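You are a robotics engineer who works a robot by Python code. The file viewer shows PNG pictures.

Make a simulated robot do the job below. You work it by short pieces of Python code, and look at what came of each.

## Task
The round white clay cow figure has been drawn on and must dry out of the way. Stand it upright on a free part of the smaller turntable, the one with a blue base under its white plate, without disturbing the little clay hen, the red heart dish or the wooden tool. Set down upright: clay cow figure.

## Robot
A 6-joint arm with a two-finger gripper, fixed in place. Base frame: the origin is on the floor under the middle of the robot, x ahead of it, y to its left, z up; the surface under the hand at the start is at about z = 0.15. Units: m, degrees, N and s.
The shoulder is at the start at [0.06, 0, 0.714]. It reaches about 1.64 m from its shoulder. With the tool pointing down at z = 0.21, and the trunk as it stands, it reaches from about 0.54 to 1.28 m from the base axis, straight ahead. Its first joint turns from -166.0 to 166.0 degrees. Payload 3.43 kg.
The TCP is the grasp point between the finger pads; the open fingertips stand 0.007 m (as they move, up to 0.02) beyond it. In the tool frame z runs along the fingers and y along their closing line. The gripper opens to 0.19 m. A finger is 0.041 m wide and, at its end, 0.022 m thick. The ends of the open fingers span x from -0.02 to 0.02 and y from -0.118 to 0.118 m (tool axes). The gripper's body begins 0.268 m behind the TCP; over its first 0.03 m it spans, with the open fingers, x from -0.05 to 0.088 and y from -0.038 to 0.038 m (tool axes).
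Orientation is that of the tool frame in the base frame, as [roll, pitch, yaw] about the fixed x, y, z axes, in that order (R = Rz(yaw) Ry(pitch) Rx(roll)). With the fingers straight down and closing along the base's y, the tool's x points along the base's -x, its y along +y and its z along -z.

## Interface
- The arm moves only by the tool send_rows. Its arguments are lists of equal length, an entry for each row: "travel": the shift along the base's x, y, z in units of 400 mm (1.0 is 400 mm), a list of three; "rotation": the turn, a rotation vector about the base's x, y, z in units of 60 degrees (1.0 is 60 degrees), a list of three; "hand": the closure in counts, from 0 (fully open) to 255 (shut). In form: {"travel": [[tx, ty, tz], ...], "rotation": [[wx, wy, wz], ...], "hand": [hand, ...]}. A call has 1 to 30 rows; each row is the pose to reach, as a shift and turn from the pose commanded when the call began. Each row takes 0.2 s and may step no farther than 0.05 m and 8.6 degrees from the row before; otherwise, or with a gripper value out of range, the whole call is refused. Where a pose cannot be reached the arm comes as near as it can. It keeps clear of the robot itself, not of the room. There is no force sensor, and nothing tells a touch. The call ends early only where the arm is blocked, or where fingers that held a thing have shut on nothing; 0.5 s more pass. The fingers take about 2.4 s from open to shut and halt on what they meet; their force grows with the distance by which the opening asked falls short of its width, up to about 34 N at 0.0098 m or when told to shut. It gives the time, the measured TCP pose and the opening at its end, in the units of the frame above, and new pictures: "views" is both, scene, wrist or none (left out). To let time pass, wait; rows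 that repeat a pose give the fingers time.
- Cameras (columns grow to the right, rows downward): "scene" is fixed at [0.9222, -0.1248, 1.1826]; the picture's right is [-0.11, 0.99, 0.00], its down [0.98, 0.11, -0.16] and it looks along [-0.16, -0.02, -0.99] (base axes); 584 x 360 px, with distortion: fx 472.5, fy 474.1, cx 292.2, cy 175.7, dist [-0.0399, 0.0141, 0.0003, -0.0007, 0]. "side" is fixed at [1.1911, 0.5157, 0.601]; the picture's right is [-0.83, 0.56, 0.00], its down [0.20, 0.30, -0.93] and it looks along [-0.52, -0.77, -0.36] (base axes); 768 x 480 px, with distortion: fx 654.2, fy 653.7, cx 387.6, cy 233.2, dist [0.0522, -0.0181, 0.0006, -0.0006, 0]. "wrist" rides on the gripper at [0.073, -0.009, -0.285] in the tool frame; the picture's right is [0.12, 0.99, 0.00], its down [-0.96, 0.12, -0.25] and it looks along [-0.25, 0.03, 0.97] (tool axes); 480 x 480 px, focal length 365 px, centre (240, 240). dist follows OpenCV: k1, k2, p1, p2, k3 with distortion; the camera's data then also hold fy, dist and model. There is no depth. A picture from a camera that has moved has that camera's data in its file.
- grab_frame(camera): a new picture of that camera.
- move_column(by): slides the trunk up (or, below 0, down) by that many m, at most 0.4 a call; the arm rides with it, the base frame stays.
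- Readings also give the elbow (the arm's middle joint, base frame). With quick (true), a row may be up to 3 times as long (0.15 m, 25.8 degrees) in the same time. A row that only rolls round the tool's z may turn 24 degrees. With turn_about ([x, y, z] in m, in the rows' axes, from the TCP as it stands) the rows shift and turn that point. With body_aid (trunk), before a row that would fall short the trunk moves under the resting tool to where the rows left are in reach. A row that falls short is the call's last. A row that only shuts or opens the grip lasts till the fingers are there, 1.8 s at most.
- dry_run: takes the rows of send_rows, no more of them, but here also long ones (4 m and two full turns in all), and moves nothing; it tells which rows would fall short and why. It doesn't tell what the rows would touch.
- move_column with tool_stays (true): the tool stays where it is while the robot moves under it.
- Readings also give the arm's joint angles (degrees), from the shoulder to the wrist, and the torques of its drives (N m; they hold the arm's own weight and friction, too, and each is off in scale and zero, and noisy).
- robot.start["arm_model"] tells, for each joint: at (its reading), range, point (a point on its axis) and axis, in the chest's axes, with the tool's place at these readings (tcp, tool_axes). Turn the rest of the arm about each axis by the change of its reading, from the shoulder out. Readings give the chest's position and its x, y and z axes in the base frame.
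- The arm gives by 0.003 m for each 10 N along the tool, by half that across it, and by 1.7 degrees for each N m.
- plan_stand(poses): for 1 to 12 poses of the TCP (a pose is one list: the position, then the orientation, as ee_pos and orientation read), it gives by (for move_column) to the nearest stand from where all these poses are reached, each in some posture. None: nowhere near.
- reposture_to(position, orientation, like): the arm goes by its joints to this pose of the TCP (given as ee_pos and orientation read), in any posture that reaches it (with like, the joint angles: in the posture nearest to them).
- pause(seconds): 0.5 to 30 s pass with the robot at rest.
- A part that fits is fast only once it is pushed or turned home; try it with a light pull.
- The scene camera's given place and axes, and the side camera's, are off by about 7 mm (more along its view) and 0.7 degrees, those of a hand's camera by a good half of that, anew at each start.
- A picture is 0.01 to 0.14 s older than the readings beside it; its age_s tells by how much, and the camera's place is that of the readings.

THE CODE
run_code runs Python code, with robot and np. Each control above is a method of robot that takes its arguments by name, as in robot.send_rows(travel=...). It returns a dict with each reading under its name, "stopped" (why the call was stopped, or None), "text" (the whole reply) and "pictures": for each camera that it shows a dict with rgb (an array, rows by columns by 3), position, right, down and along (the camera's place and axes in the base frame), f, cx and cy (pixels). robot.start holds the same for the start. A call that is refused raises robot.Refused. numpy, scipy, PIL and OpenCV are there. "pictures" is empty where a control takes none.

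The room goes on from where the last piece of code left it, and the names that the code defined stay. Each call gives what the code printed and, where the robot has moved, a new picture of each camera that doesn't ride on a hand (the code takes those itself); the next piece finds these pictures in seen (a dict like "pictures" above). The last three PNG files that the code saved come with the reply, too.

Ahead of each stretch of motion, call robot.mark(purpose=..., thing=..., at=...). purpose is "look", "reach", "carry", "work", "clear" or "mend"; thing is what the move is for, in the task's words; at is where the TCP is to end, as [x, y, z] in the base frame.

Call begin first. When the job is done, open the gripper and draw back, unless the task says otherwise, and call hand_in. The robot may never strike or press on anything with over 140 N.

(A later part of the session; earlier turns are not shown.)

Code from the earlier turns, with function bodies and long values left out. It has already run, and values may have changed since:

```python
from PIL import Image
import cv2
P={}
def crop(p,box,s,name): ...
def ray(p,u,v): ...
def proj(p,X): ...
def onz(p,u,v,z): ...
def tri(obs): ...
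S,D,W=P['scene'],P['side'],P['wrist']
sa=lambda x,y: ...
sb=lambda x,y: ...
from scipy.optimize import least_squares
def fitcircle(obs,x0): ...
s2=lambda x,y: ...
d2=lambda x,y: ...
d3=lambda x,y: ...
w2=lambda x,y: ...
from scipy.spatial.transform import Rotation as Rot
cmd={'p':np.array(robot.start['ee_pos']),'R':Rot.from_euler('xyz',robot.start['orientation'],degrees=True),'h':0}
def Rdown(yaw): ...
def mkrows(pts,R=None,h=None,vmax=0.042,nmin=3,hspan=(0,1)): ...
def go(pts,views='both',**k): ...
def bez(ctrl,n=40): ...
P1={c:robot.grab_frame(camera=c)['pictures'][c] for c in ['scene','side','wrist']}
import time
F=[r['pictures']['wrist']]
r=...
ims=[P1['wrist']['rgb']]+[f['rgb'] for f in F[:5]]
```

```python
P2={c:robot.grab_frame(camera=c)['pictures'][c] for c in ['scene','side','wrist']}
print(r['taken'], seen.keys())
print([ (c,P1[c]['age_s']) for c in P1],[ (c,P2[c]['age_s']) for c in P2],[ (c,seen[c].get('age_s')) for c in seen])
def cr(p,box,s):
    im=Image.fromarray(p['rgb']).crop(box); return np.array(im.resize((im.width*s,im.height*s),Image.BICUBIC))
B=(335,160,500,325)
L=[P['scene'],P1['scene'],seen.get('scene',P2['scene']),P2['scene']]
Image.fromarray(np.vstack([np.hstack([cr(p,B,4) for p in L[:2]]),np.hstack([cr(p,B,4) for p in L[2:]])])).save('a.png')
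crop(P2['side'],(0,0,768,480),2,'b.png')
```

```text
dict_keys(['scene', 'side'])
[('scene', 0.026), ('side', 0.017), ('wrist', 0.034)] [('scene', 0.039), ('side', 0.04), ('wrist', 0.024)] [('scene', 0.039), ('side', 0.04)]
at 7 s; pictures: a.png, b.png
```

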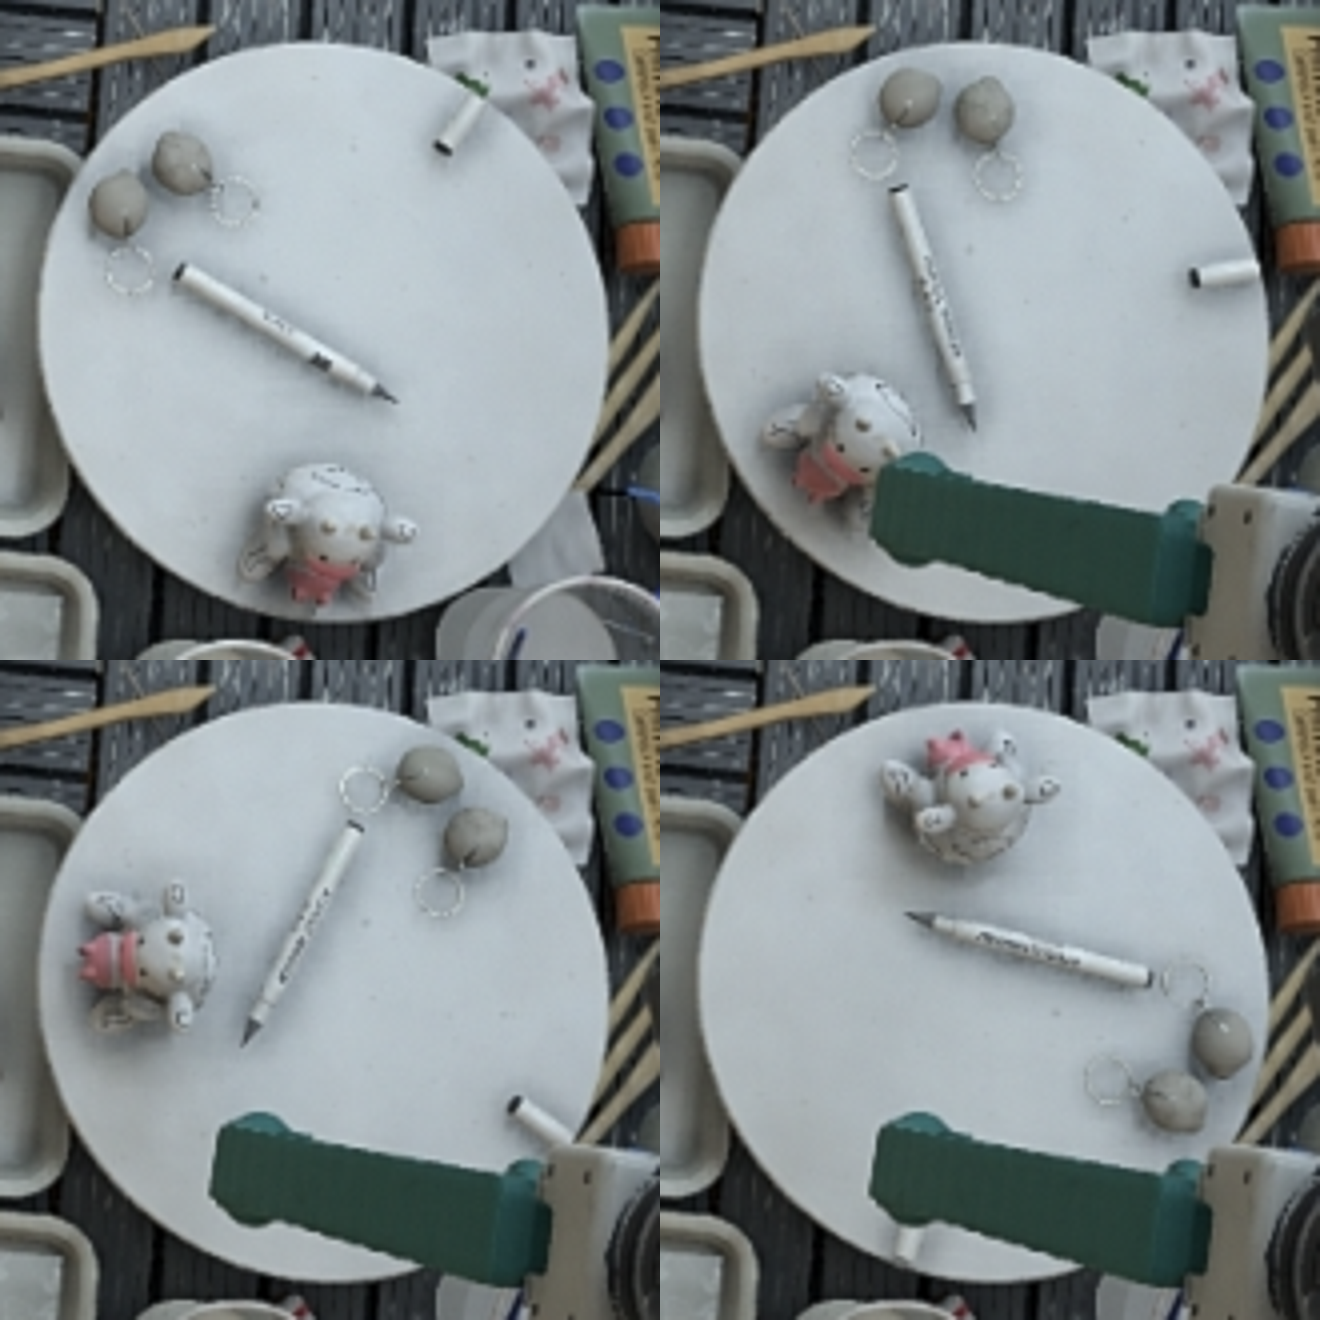

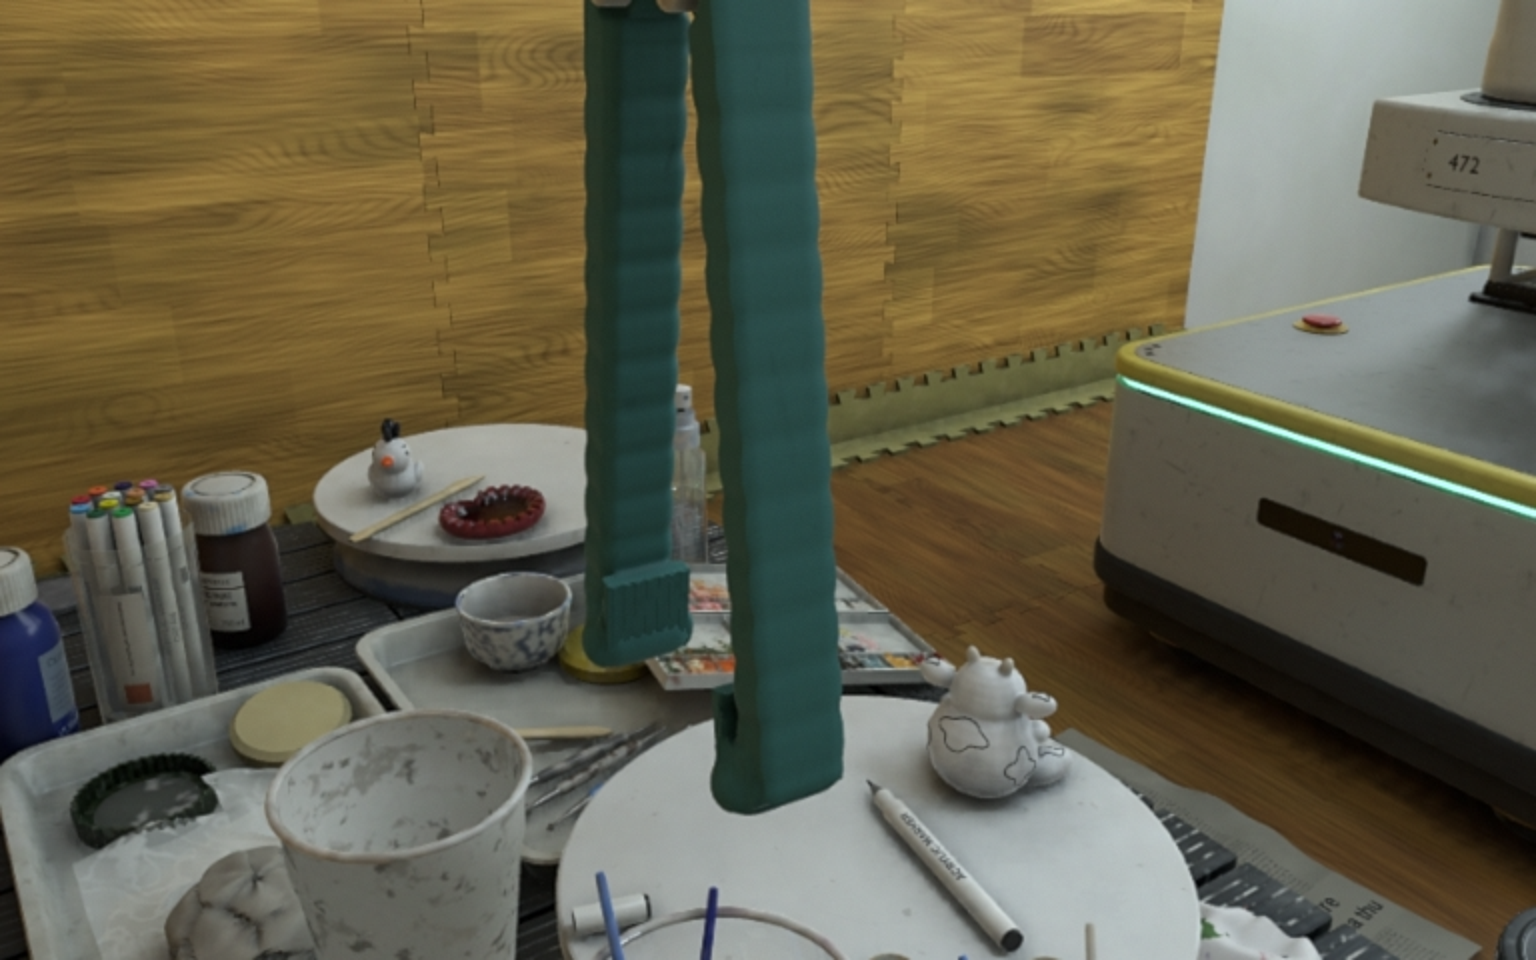

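```python
r=robot.pause(seconds=0.5); print(r['text'])
P3={c:robot.grab_frame(camera=c)['pictures'][c] for c in ['scene','side','wrist']}
Image.fromarray(np.hstack([cr(p,B,5) for p in [P2['scene'],P3['scene']]])).save('a.png')
B2=(420,300,570,420)
Image.fromarray(np.hstack([cr(p,B2,6) for p in [P2['side'],P3['side']]])).save('b.png')
Rt=Rot.from_euler('xyz',r['orientation'],degrees=True)
for y in (-.047,.047):
    for x in (-.02,.02):
        X=np.array(r['ee_pos'])+Rt.apply([x,y,0.0]); print(X.round(3),proj(D,X).round(1)*2,proj(S,X).round(1))
```

```text
time: 7.8
ee_pos: [0.9617, 0.1245, 0.3357]
orientation: [-179.9, 0.1, 176.0]
gripper_width: 0.0944
joint angles: [-8.0, 49.5, 0.0, 94.6, -0.2, 35.8, 12.1]
joint torques: [-1.38, -75.16, -0.51, -10.31, -0.49, -0.54, 0.58]
elbow: [0.6262, 0.0782, 1.1387]
trunk travel left (down, up): [-0.089, 0.151]
chest position: [-0.0002, 0.0005, 0.7138]
chest axes: [[1.0, 0.0, -0.0001], [0.0, 1.0, -0.0001], [0.0001, 0.0001, 1.0]]
[0.978 0.076 0.336] [[603.2 638.4]] [[402.8 299. ]]
[0.938 0.079 0.336] [[689.2 615.8]] [[406.1 276. ]]
[0.985 0.17  0.336] [[707.4 748.8]] [[455.7 308.6]]
[0.945 0.173 0.336] [[802.6 718.4]] [[458.6 285.5]]
at 8 s; pictures: scene, side, a.png, b.png
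```

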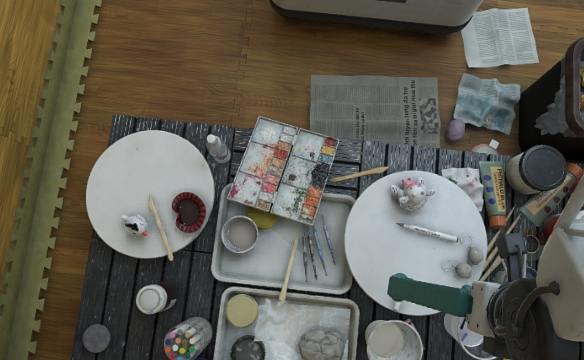

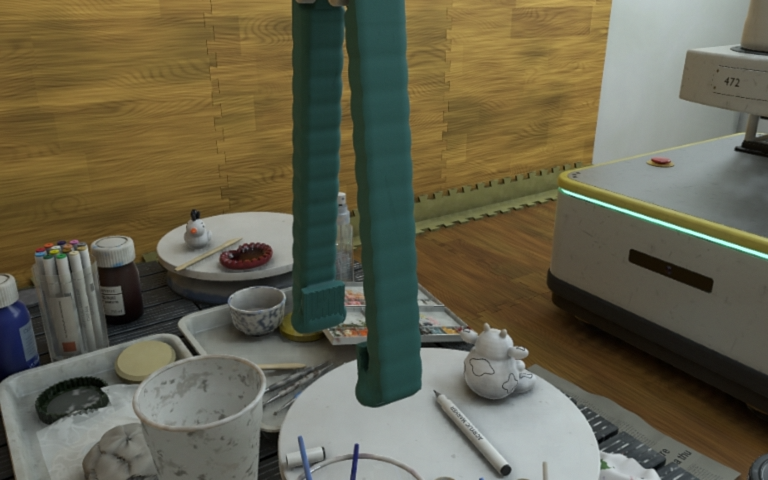

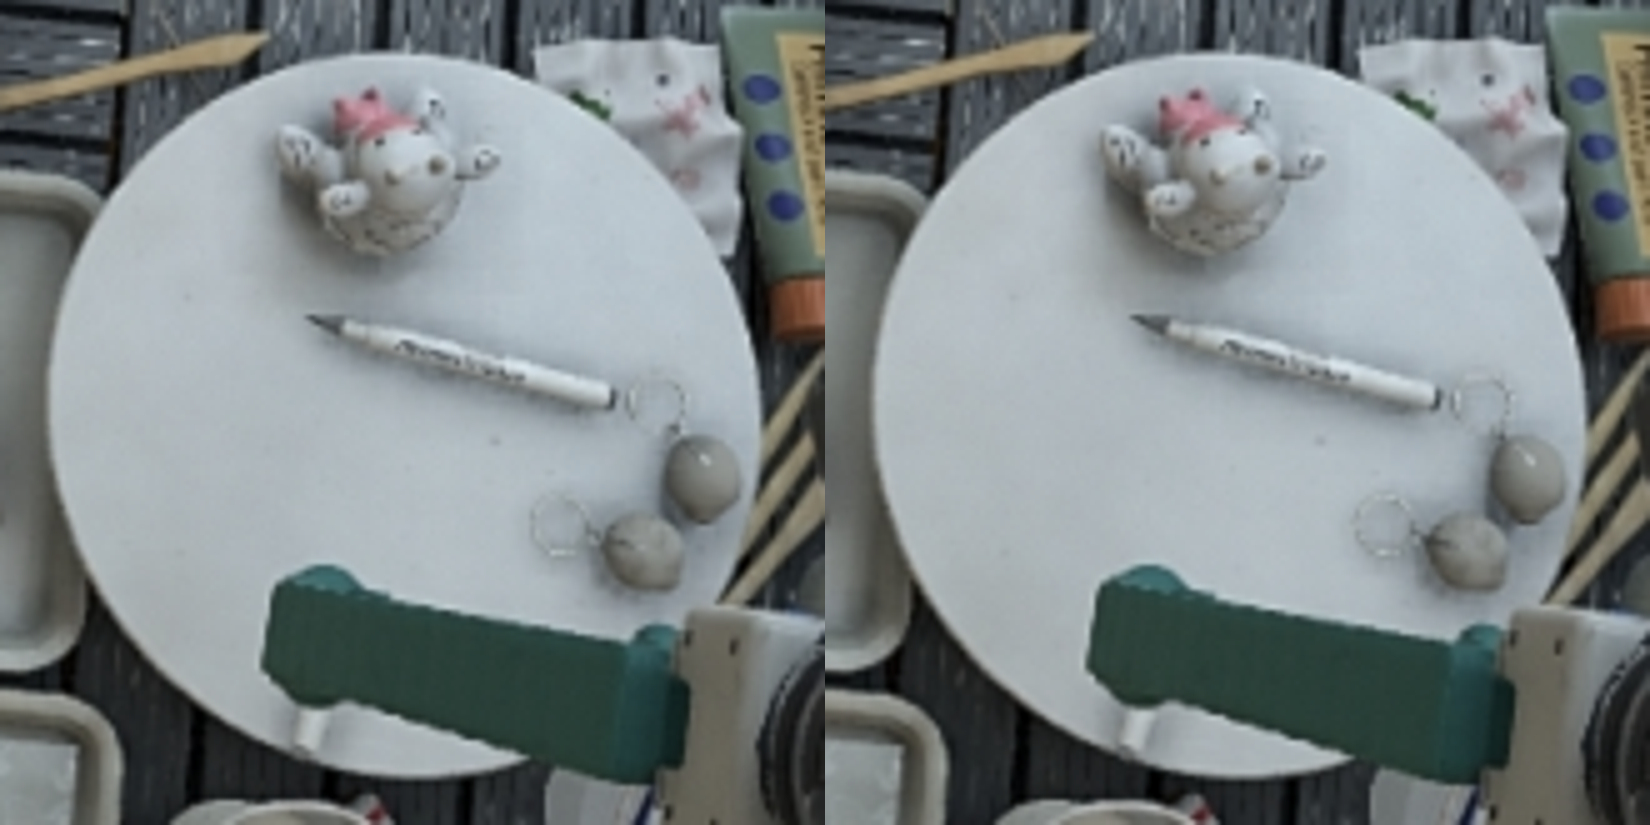

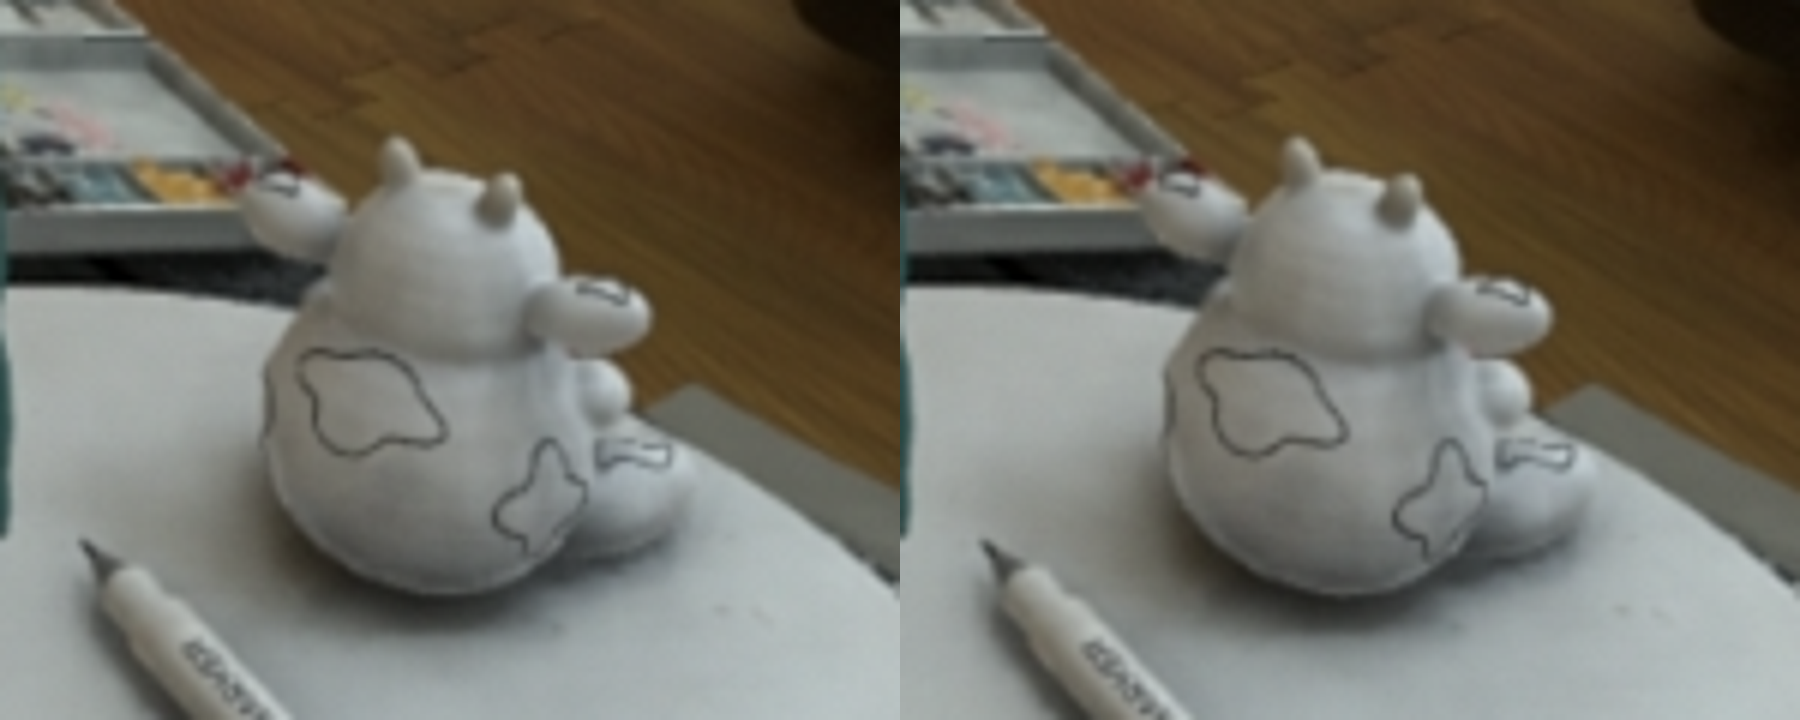

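```python
S3,D3,W3=P3['scene'],P3['side'],P3['wrist']; W1=P1['wrist']
s5=lambda x,y:(S3,335+(x+.5)/5-.5,160+(y+.5)/5-.5)
d6=lambda x,y:(D3,420+(x+.5)/6-.5,300+(y+.5)/6-.5)
hA=tri([s5(392,178),d6(397,150)]);hB=tri([s5(438,165),d6(503,188)])
eA=tri([s5(340,202),d6(280,185)]);eB=tri([s5(484,160),d6(605,292)])
print(hA,hB,eA,eB)
for a,b in((hA,hB),(eA,eB)):
    d=b[0]-a[0]; print('yaw',np.degrees(np.arctan2(-d[0],d[1])),(a[0]+b[0])/2)
print('body',tri([s5(387,187),d6(432,440)]))
print('pen tip',tri([s5(306,317),d6(80,540)]),tri([s5(306,317),d6(80,540),(W3,203.5,85.5)]))
# rectified top views on the plate plane
def rect(p,c,half,z,n=700):
    g=np.linspace(-half,half,n); Y,X=np.meshgrid(c[1]+g,c[0]+g)
    uv=proj(p,np.stack([X.ravel(),Y.ravel(),np.full(X.size,z)],1)).reshape(n,n,2).astype(np.float32)
    return cv2.remap(p['rgb'],uv[...,0],uv[...,1],cv2.INTER_CUBIC)
C=np.array([.8697,.1251])
A0=rect(S,C,.16,.215);A3=rect(S3,C,.16,.215)
M=cv2.getRotationMatrix2D((349.5,349.5),163,1); A3r=cv2.warpAffine(A3,M,(700,700))
Image.fromarray(np.hstack([A0,A3r])).save('a.png')
crop(W1,(105,75,205,190),9,'b.png')
```

```text
(array([0.7859, 0.0949, 0.2788]), [0.0, 0.0]) (array([0.7788, 0.1126, 0.2777]), [0.0, 0.0]) (array([0.7959, 0.078 , 0.2674]), [0.0002, 0.0002]) (array([0.7737, 0.1329, 0.2668]), [0.0008, 0.0008])
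yaw 21.857198932705742 [0.78235 0.10375 0.27825]
yaw 22.017008767952575 [0.7848  0.10545 0.2671 ]
body (array([0.7827, 0.1052, 0.2272]), [0.0008, 0.0008])
pen tip (array([0.8376, 0.0792, 0.2135]), [0.0006, 0.0006]) (array([0.8335, 0.0791, 0.2125]), [0.0035, 0.0038, 0.0069])
at 8 s; pictures: a.png, b.png
```

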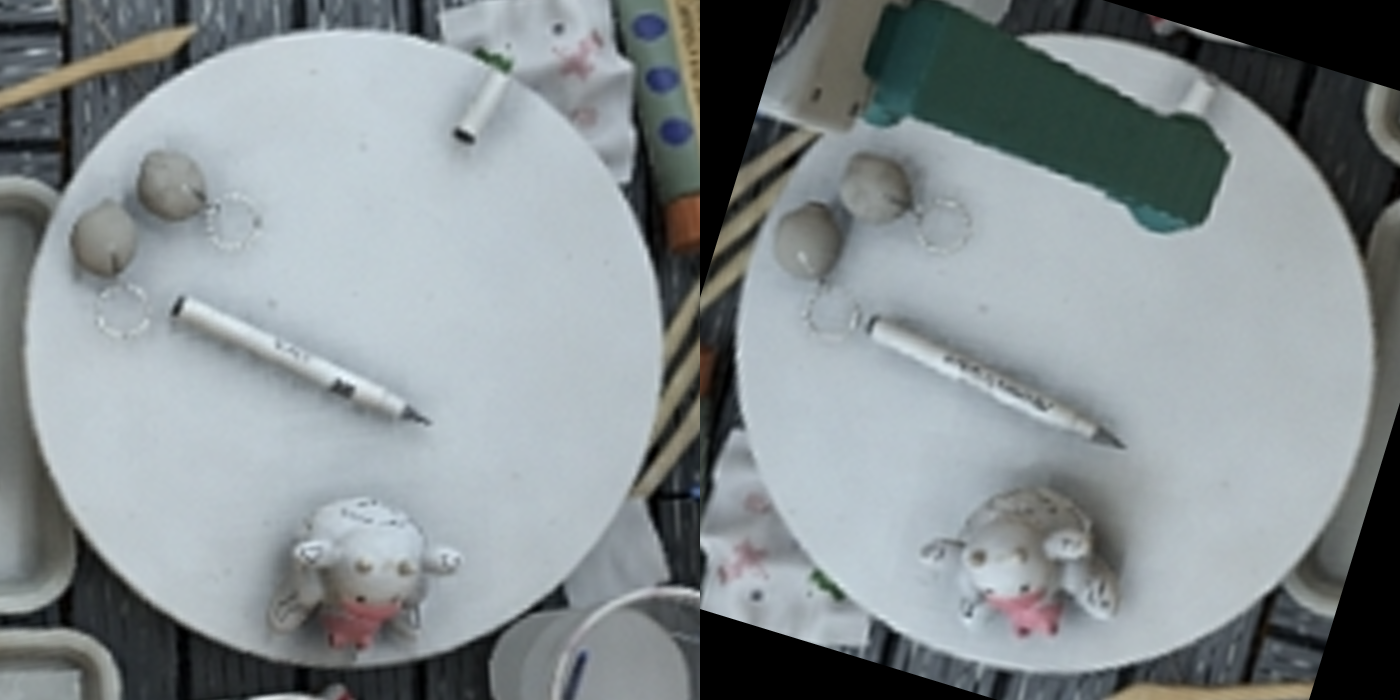

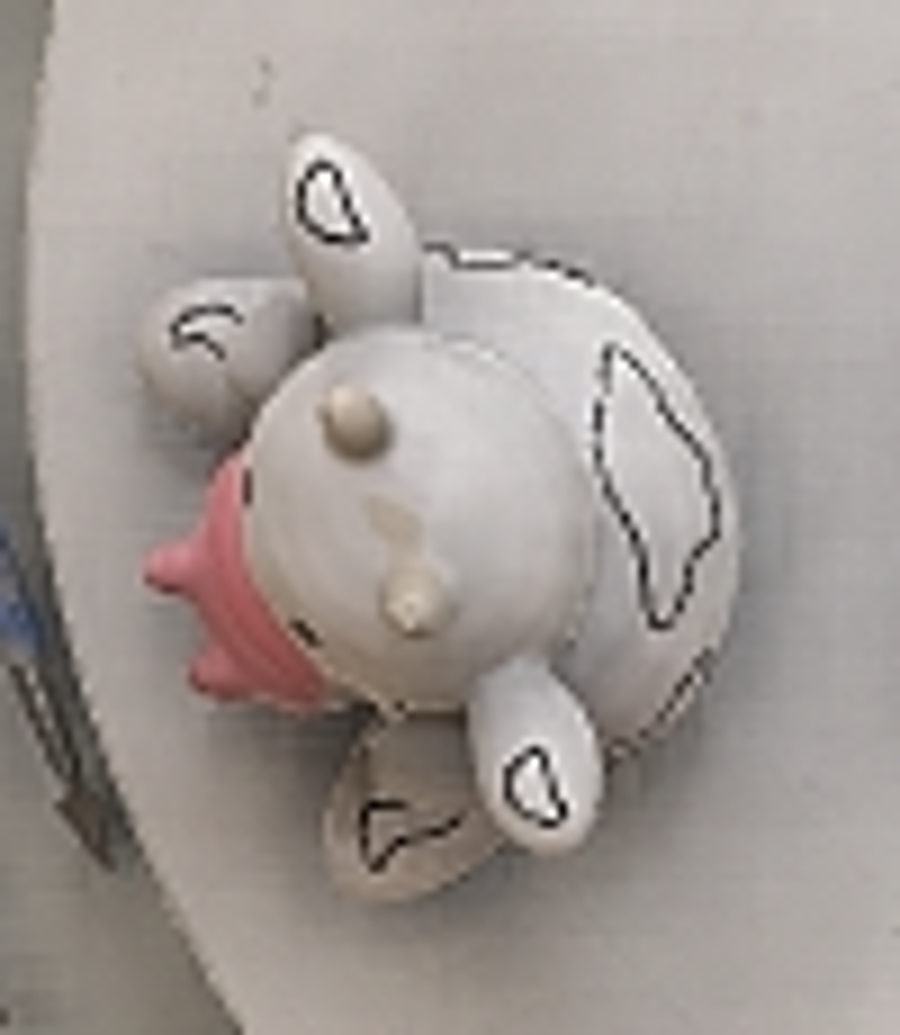

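```python
robot.mark(purpose='reach',thing='clay cow figure',at=[0.790,0.1077,0.236])
r=go(bez([[0.84,0.112,0.34],[0.790,0.1077,0.322]]),R=Rdown(20),h=135,views='none',vmax=0.035)
r4=r
P4={c:robot.grab_frame(camera=c)['pictures'][c] for c in ['scene','side','wrist']}
crop(P4['wrist'],(0,0,480,480),2,'a.png')
crop(P4['wrist'],(150,130,350,310),6,'b.png')
crop(P4['side'],(420,220,600,420),6,'c.png')
```

```text
None time: 9.9
ee_pos: [0.7893, 0.1091, 0.3231]
orientation: [180.0, 0.2, -160.2]
gripper_width: 0.0915
joint angles: [-8.5, 42.7, 0.0, 117.1, -0.1, 20.0, -11.2]
joint torques: [-0.68, -65.14, -1.34, -5.4, -0.26, -1.06, 0.52]
elbow: [0.5705, 0.0744, 1.2031]
joints allow a turn about the tool's z of: [180.0, -160.0]
trunk travel left (down, up): [-0.089, 0.151]
chest position: [-0.0002, 0.0004, 0.7138]
chest axes: [[1.0, 0.0, -0.0002], [0.0, 1.0, -0.0001], [0.0002, 0.0001, 1.0]]
at 10 s; pictures: scene, side, a.png, b.png, c.png
```

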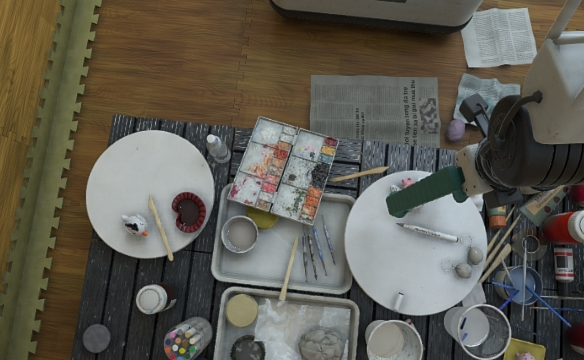

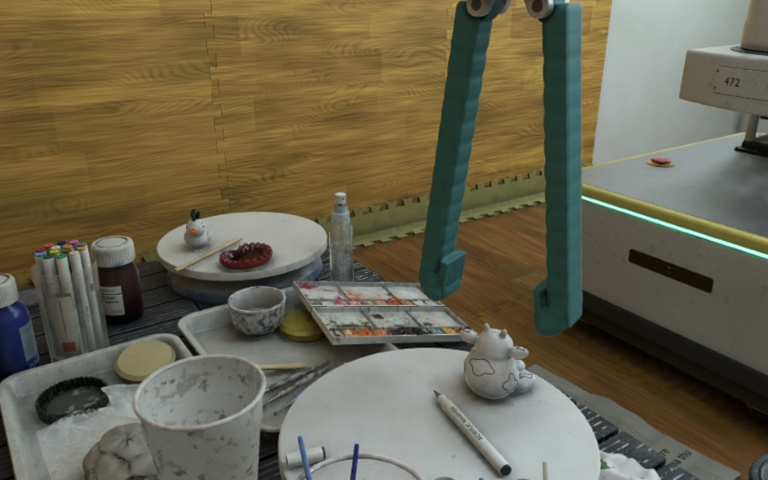

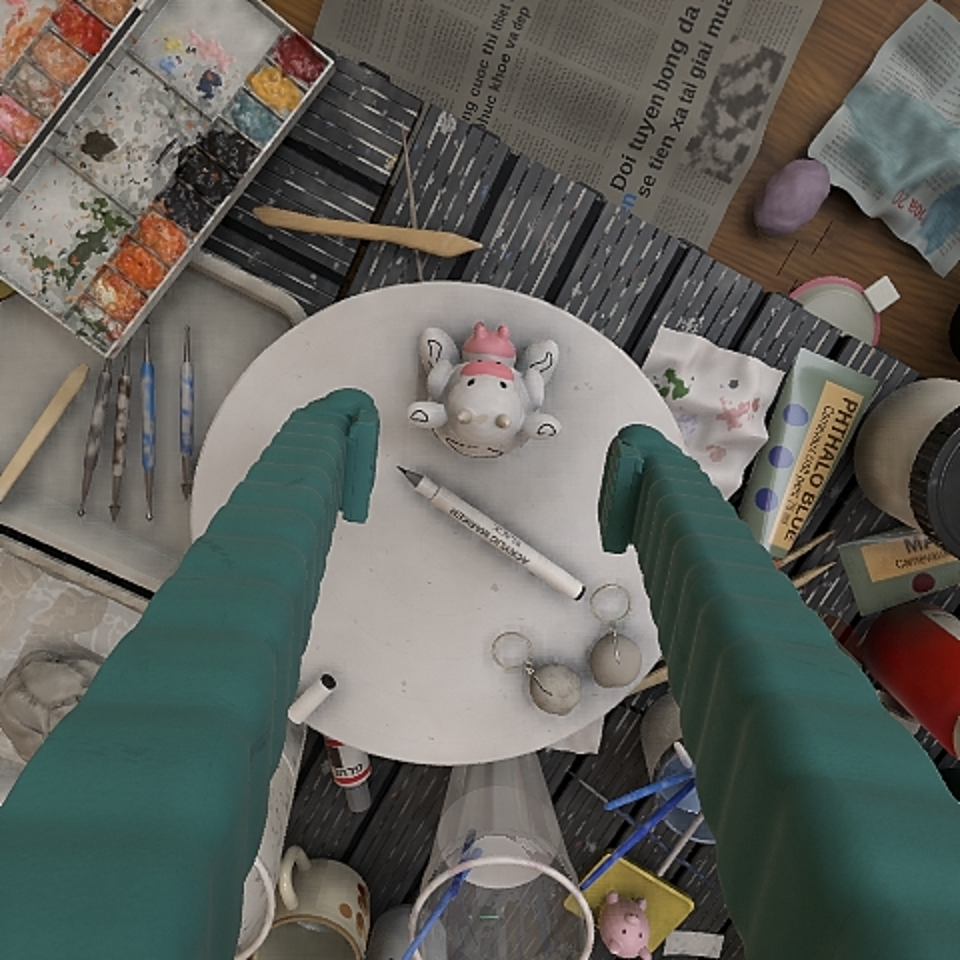

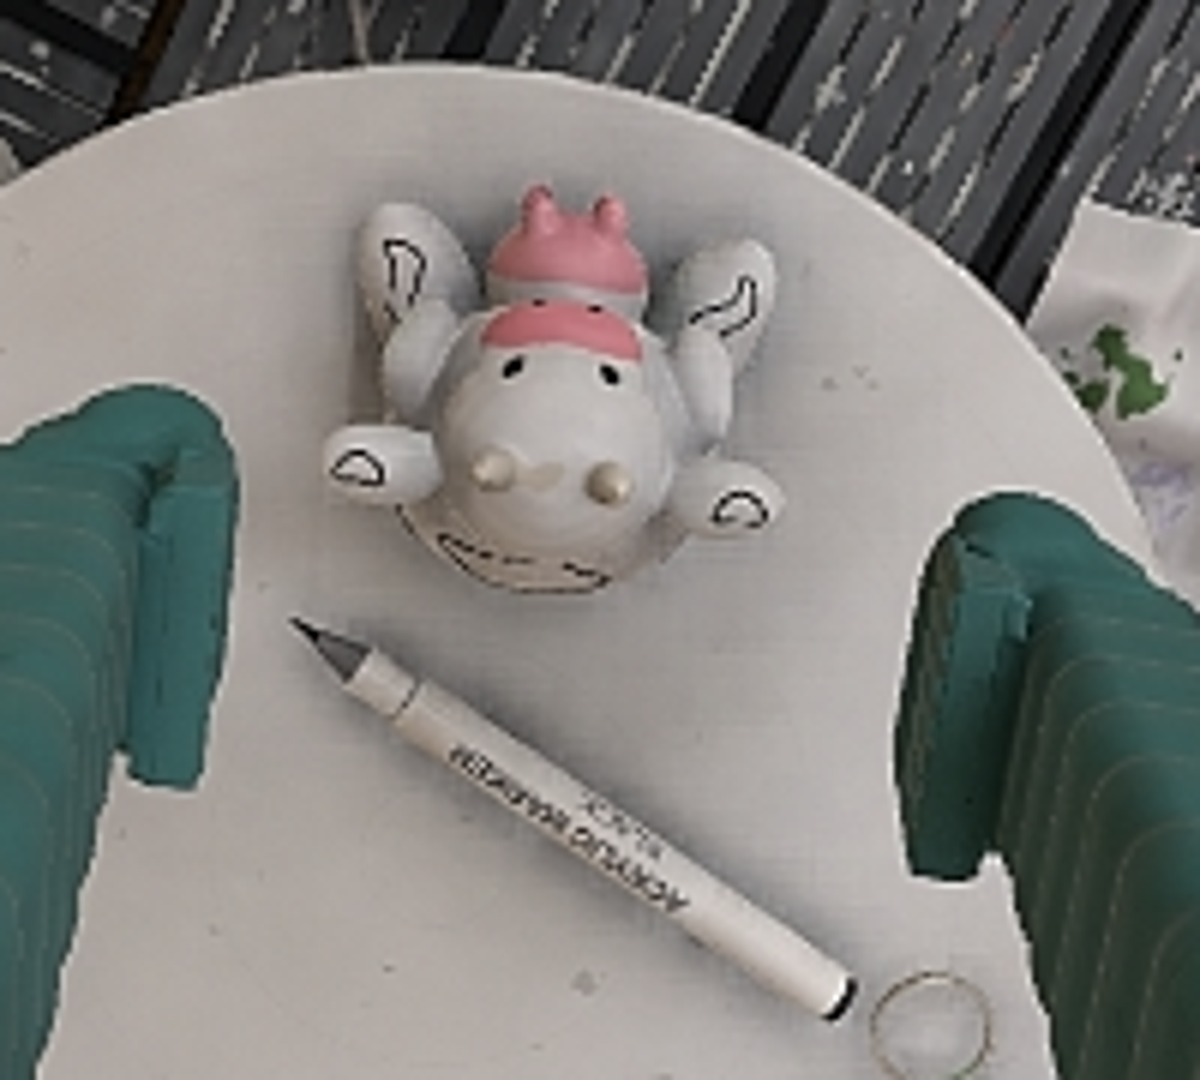

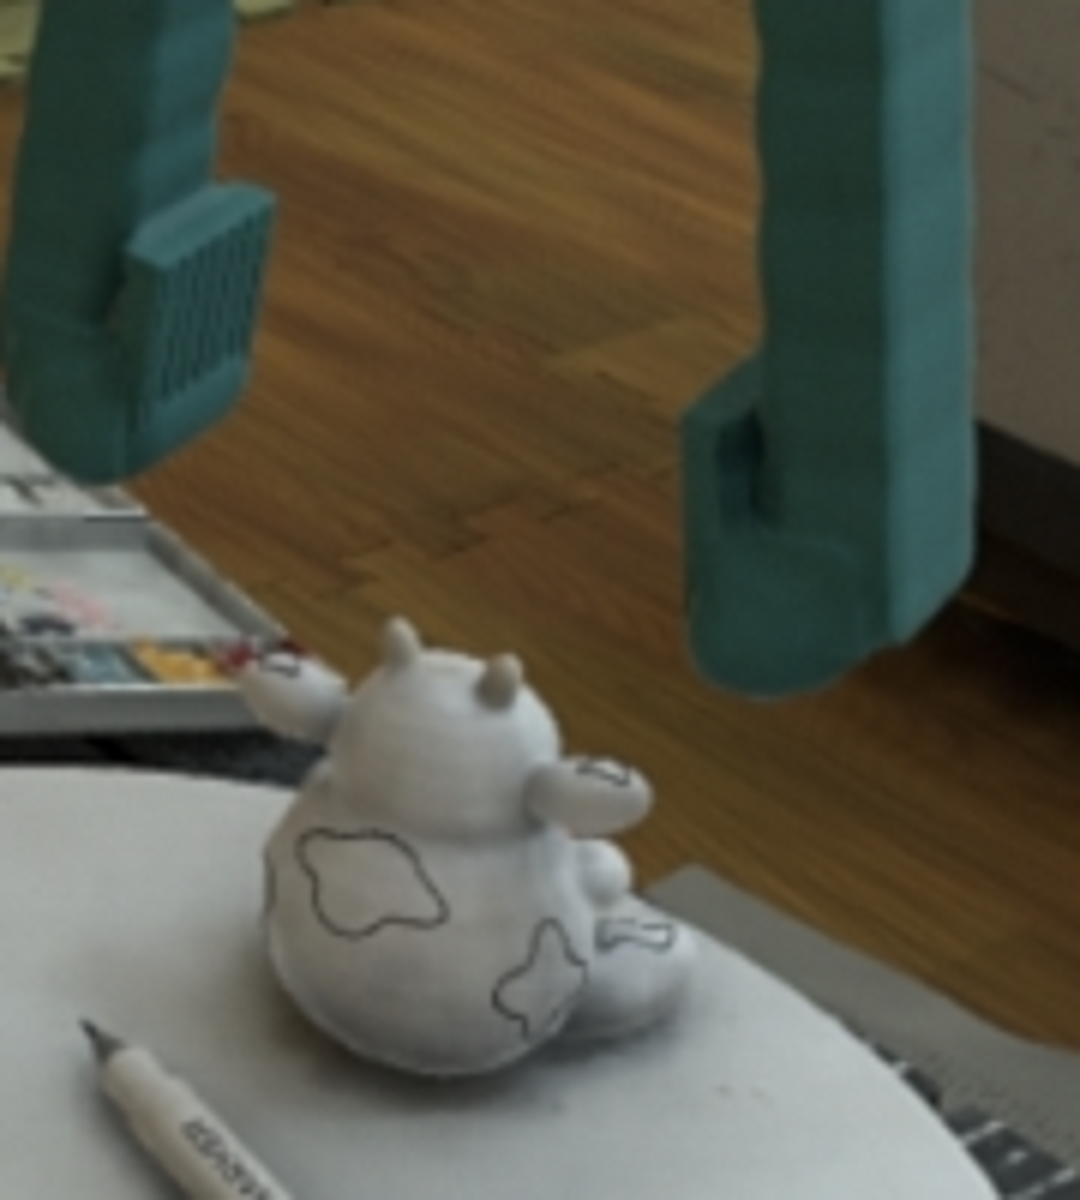

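```python
P4={c:robot.grab_frame(camera=c)['pictures'][c] for c in ['scene','side','wrist']}
S4,D4,W4=P4['scene'],P4['side'],P4['wrist']
from scipy.ndimage import map_coordinates, gaussian_filter
def rimpts(p,c,angs,rng=5):
    g=gaussian_filter(p['rgb'].astype(float).min(2),0.6); out=[]
    for a in np.radians(angs):
        u=np.array([np.cos(a),np.sin(a),0]); t=np.array([-u[1],u[0],0])
        X=np.array(c[:3])+c[3]*u; q,q1,q2=proj(p,[X,X+.002*t,X+.002*u])
        tt=(q1-q)/np.linalg.norm(q1-q); n=np.array([tt[1],-tt[0]]); n*=np.sign(n@(q2-q))
        if not(8<q[0]<g.shape[1]-8 and 8<q[1]<g.shape[0]-8): continue
        s=np.linspace(-rng,rng,20*rng+1); pts=q+s[:,None]*n
        v=map_coordinates(g,[pts[:,1],pts[:,0]],order=3); d=-np.gradient(v,s); i=d.argmax()
        if d[i]>12 and 3<i<len(s)-4: out.append((p,*pts[i]))
    return out
an=np.arange(0,360,8)
big0=[.8697,.1251,.2084,.1459]; sm0=[.828,-.4347,.2052,.1346]
bigobs=rimpts(S,big0,an,3)+rimpts(D,big0,np.arange(140,320,6),4)+rimpts(W3,[.861,.125,.2084,.1459],an,7)+rimpts(W4,[.861,.123,.2084,.1459],an,7)
smobs=rimpts(S4,sm0,an,3)+rimpts(D4,sm0,np.arange(165,335,6),3)+rimpts(W,[.8213,-.437,.2035,.1362],an,5)
w6=lambda x,y:(W4,150+(x+.5)/6-.5,130+(y+.5)/6-.5)
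e6=lambda x,y:(D4,420+(x+.5)/6-.5,220+(y+.5)/6-.5)
e4=lambda x,y:(D3,220+(x+.5)/4-.5,220+(y+.5)/4-.5)
pts={'hA':[s5(392,178),d6(397,150),w6(490,472)],'hB':[s5(438,165),d6(503,188),w6(610,486)],
'eA':[s5(340,202),d6(280,185),w6(357,468)],'eB':[s5(484,160),d6(605,292),w6(741,511)],
'pen':[s5(306,317),d6(80,540),w6(291,620),(W3,203.5,85.5)],
'h0A':[sa(540,433),sb(403,268)],'h0B':[sa(606,441),sb(452,335)],'e0A':[sa(456,404),sb(365,256)],'e0B':[sa(672,440),sb(535,445)],
'beak':[s2(450,742),d2(267,304),w2(355,579)],'ttip':[s2(478,508),d2(511,342),w2(353,449)],'tend':[s2(610,905),d2(180,498),w2(429,630)],
'sp1':[s2(403,232),d2(716,257),w2(301,301)],'sp2':[s2(796,333),d2(857,399),w2(513,361)]}
def pose(r): return np.array(r['ee_pos']),Rot.from_euler('xyz',r['orientation'],degrees=True)
po0=pose(robot.start)+(0.1899,); po3=(np.array([0.9617,0.1245,0.3357]),Rot.from_euler('xyz',[-179.9,.1,176],degrees=True),.0944); po4=pose(r4)+(.0905,)
fing=[(po4,-1,-1,e6(160,268)),(po4,1,-1,e6(275,200)),(po4,-1,1,e6(685,420)),(po4,1,-1,w6(225,490)),(po4,-1,-1,w6(197,790)),(po4,1,1,w6(965,585)),(po4,-1,1,w6(925,880)),
(po3,-1,-1,e4(338,297)),(po3,1,-1,e4(498,262)),(po3,-1,1,e4(548,497))]
def cid(p): return {360:0}.get(p['rgb'].shape[0],1 if p['rgb'].shape[1]==768 else 2)
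def corr(p,x):
    k=cid(p); d=x[6*k:6*k+6]; A=np.stack([p['right'],p['down'],p['along']],1); A2=A@Rot.from_rotvec(d[3:]).as_matrix()
    q=dict(p); q.update(position=p['position']+A@d[:3],right=A2[:,0],down=A2[:,1],along=A2[:,2]); return q
names=list(pts)
x0=np.r_[np.zeros(18),big0,sm0,[.018,0,.018],np.concatenate([tri(pts[n])[0] for n in names])]
sig=np.r_[[.005,.005,.009],[np.radians(.5)]*3,[.005,.005,.009],[np.radians(.5)]*3,[.003,.003,.004],[np.radians(.3)]*3]
def res(x):
    ch={}
    def cc(p):
        if id(p) not in ch: ch[id(p)]=corr(p,x)
        return ch[id(p)]
    o=[x[:18]/sig]
    for obs,c in((bigobs,x[18:22]),(smobs,x[22:26])):
        for p,u,v in obs:
            q=cc(p); X=onz(q,u,v,c[2]); d=X-c[:3]; d/=np.linalg.norm(d); Y=c[:3]+c[3]*d
            a,b=proj(q,[Y,Y+.001*np.array([-d[1],d[0],0])]); t=(b-a)/np.linalg.norm(b-a); e=np.array([u,v])-a
            o.append([(t[0]*e[1]-t[1]*e[0])/.6])
    for (pp,R,w),sx,sy,(p,u,v) in fing:
        X=pp+R.apply([sx*x[26],sy*(w/2+x[27]),-x[28]]); o.append((proj(cc(p),X)[0]-[u,v])/1.2)
    for i,n in enumerate(names):
        for p,u,v in pts[n]: o.append((proj(cc(p),x[29+3*i:32+3*i])[0]-[u,v])/.7)
    return np.concatenate(o)
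sol=least_squares(res,x0,loss='soft_l1',x_scale=.005,max_nfev=25); xs=sol.x
sd=np.sqrt(np.diag(np.linalg.inv(sol.jac.T@sol.jac)))
np.set_printoptions(suppress=True,precision=4)
print((xs[:18]/sig).round(1)); print('big',xs[18:22],sd[18:22],'small',xs[22:26],sd[22:26],'fing',xs[26:29])
for i,n in enumerate(names): print(n,xs[29+3*i:32+3*i])
print(len(bigobs),len(smobs),np.percentile(abs(sol.fun),[50,80,95]), sol.fun[18+len(bigobs)+len(smobs):].round(1))
```

```text
[-0.3 -0.   0.   0.4 -0.2  0.1 -0.1 -0.5 -0.4  0.1 -0.  -0.8 -2.1  0.7
  0.7 -1.4  0.6 -0.3]
big [0.8653 0.1205 0.207  0.1471] [0.0005 0.0006 0.0038 0.0002] small [ 0.8266 -0.4389  0.2067  0.1347] [0.0006 0.0008 0.0042 0.0003] fing [ 0.0185 -0.0004  0.0261]
hA [0.7822 0.0915 0.2799]
hB [0.7756 0.1091 0.2791]
eA [0.7926 0.0739 0.2683]
eB [0.7714 0.1301 0.2687]
pen [0.8341 0.0755 0.2134]
h0A [0.9632 0.1106 0.2793]
h0B [0.9643 0.1286 0.2773]
e0A [0.959  0.09   0.2682]
e0B [0.9616 0.1495 0.2679]
beak [ 0.9117 -0.4238  0.2438]
ttip [ 0.8307 -0.4373  0.2093]
tend [ 0.9591 -0.3709  0.2109]
sp1 [ 0.7363 -0.4799  0.2067]
sp2 [ 0.7577 -0.3357  0.2079]
138 114 [0.1978 0.4932 1.1044] [ 0.3  0.1  0.3 -0.3 -0.2 -0.3 -0.4  0.6 -0.1 -0.1  0.4 -0.1 -1.2 -1.
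 -0.7 -0.1 -0.5 -0.7 -0.8  1.2  0.4 -0.8  0.4  0.2 -0.8  0.3  0.4 -0.4
 -0.6  0.   0.2 -0.1 -0.2 -0.4 -0.1  0.   0.1  0.2  0.6  0.7  0.1 -0.
 -0.2 -0.3 -0.2 -0.   1.  -0.1  0.1 -0.1 -0.4  0.8 -0.2  0.3  0.1 -0.
 -0.5  0.9  0.4 -0.  -0.4  0.6  0.3 -0.  -0.1  0.2  0.1 -0.  -0.2  0.1
  0.1  0.   0.1 -0.   0.2  0.1 -0.1 -0.1 -0.1 -0.1  0.2 -0.1 -0.7 -0.2
  0.2 -0.5  0.6  0.1  0.7  0.  -0.6  0.4  0.5  0.4  0.1 -0.2 -0.3 -0.1]
at 10 s; pictures: none, as the robot has not moved
```

```python
Wc,Dc,Sc=corr(W4,xs),corr(D4,xs),corr(S4,xs)
pp,R4,w=po4
def onplane(p,u,v,X0,n):
    o,d=ray(p,u,v); return o+d*((X0-o)@n)/(d@n)
for nme,q in [('far tip',(95,485)),('near tip',(770,697)),('far padtop back',(125,248)),('near finger inner above',(762,350)),('near outer',(890,640))]:
    X=onplane(Dc,*e6(*q)[1:],pp+R4.apply([-.019,0,0]),R4.apply([1,0,0])); print(nme,R4.inv().apply(X-pp))
c0=np.array([.782,.102,0]); Rc=Rot.from_euler('z',20.7,degrees=True)
for nme,q,z in [('earL',(324,462),.266),('earR',(785,505),.266),('armL',(385,365),.243),('armR',(732,400),.243),('bodyL',(382,410),.23),('bodyR',(725,450),.23),('back',(540,594),.235),('footL',(358,250),.218),('footR',(776,285),.218),('legL',(372,320),.218),('legR',(750,350),.218),('toeL',(395,203),.218),('teat',(540,186),.232),('head c',(553,445),.262)]:
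    print(nme,Rc.inv().apply(onz(Wc,*w6(*q)[1:],z)-c0))
for nme,q in [('body left',(265,900)),('body right',(592,960)),('body c',(430,925)),('ear low',(600,835))]:
    X=onplane(Dc,*e6(*q)[1:],c0,Rc.apply([1,0,0])); print(nme,Rc.inv().apply(X-c0))
```

```text
far tip [-0.019  -0.0554  0.0156]
near tip [-0.019   0.0626  0.0144]
far padtop back [-0.019  -0.0515 -0.0282]
near finger inner above [-0.019   0.0559 -0.0404]
near outer [-0.019   0.0794 -0.0009]
earL [-0.0001 -0.0354  0.266 ]
earR [-0.001   0.0372  0.266 ]
armL [-0.0131 -0.0286  0.243 ]
armR [-0.0135  0.0292  0.243 ]
bodyL [-0.0036 -0.0291  0.23  ]
bodyR [-0.0031  0.0304  0.23  ]
back [0.0246 0.0012 0.235 ]
footL [-0.0292 -0.0364  0.218 ]
footR [-0.031   0.0368  0.218 ]
legL [-0.0174 -0.033   0.218 ]
legR [-0.0193  0.0337  0.218 ]
toeL [-0.0379 -0.0308  0.218 ]
teat [-0.0441 -0.0062  0.232 ]
head c [-0.0059 -0.      0.262 ]
body left [-0.     -0.0304  0.2213]
body right [0.     0.0306 0.233 ]
body c [-0.      0.0012  0.2284]
ear low [-0.      0.03    0.2568]
at 10 s; pictures: none, as the robot has not moved
```

```python
G=np.array([0.7845,0.1038,0.231])
robot.mark(purpose='reach',thing='clay cow figure',at=G.tolist())
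r5=go(bez([[G[0],G[1],0.31],[G[0],G[1],0.29],G]),R=Rdown(20.7),views='none',vmax=0.018)
P5={c:robot.grab_frame(camera=c)['pictures'][c] for c in ['scene','side','wrist']}
crop(P5['wrist'],(150,130,350,310),6,'b.png')
crop(P5['side'],(400,280,600,440),6,'c.png')
```

```text
None time: 11.9
ee_pos: [0.7844, 0.1054, 0.2303]
orientation: [180.0, -0.1, -159.7]
gripper_width: 0.0915
joint angles: [-8.3, 49.7, 0.0, 117.3, 0.0, 13.0, -12.0]
joint torques: [0.53, -68.65, -1.69, -1.6, -0.46, -0.39, 0.76]
elbow: [0.6273, 0.0832, 1.136]
joints allow a turn about the tool's z of: [180.0, -160.0]
trunk travel left (down, up): [-0.089, 0.151]
chest position: [-0.0002, 0.0004, 0.7139]
chest axes: [[1.0, 0.0, -0.0001], [0.0, 1.0, -0.0001], [0.0001, 0.0001, 1.0]]
at 12 s; pictures: scene, side, b.png, c.png
```

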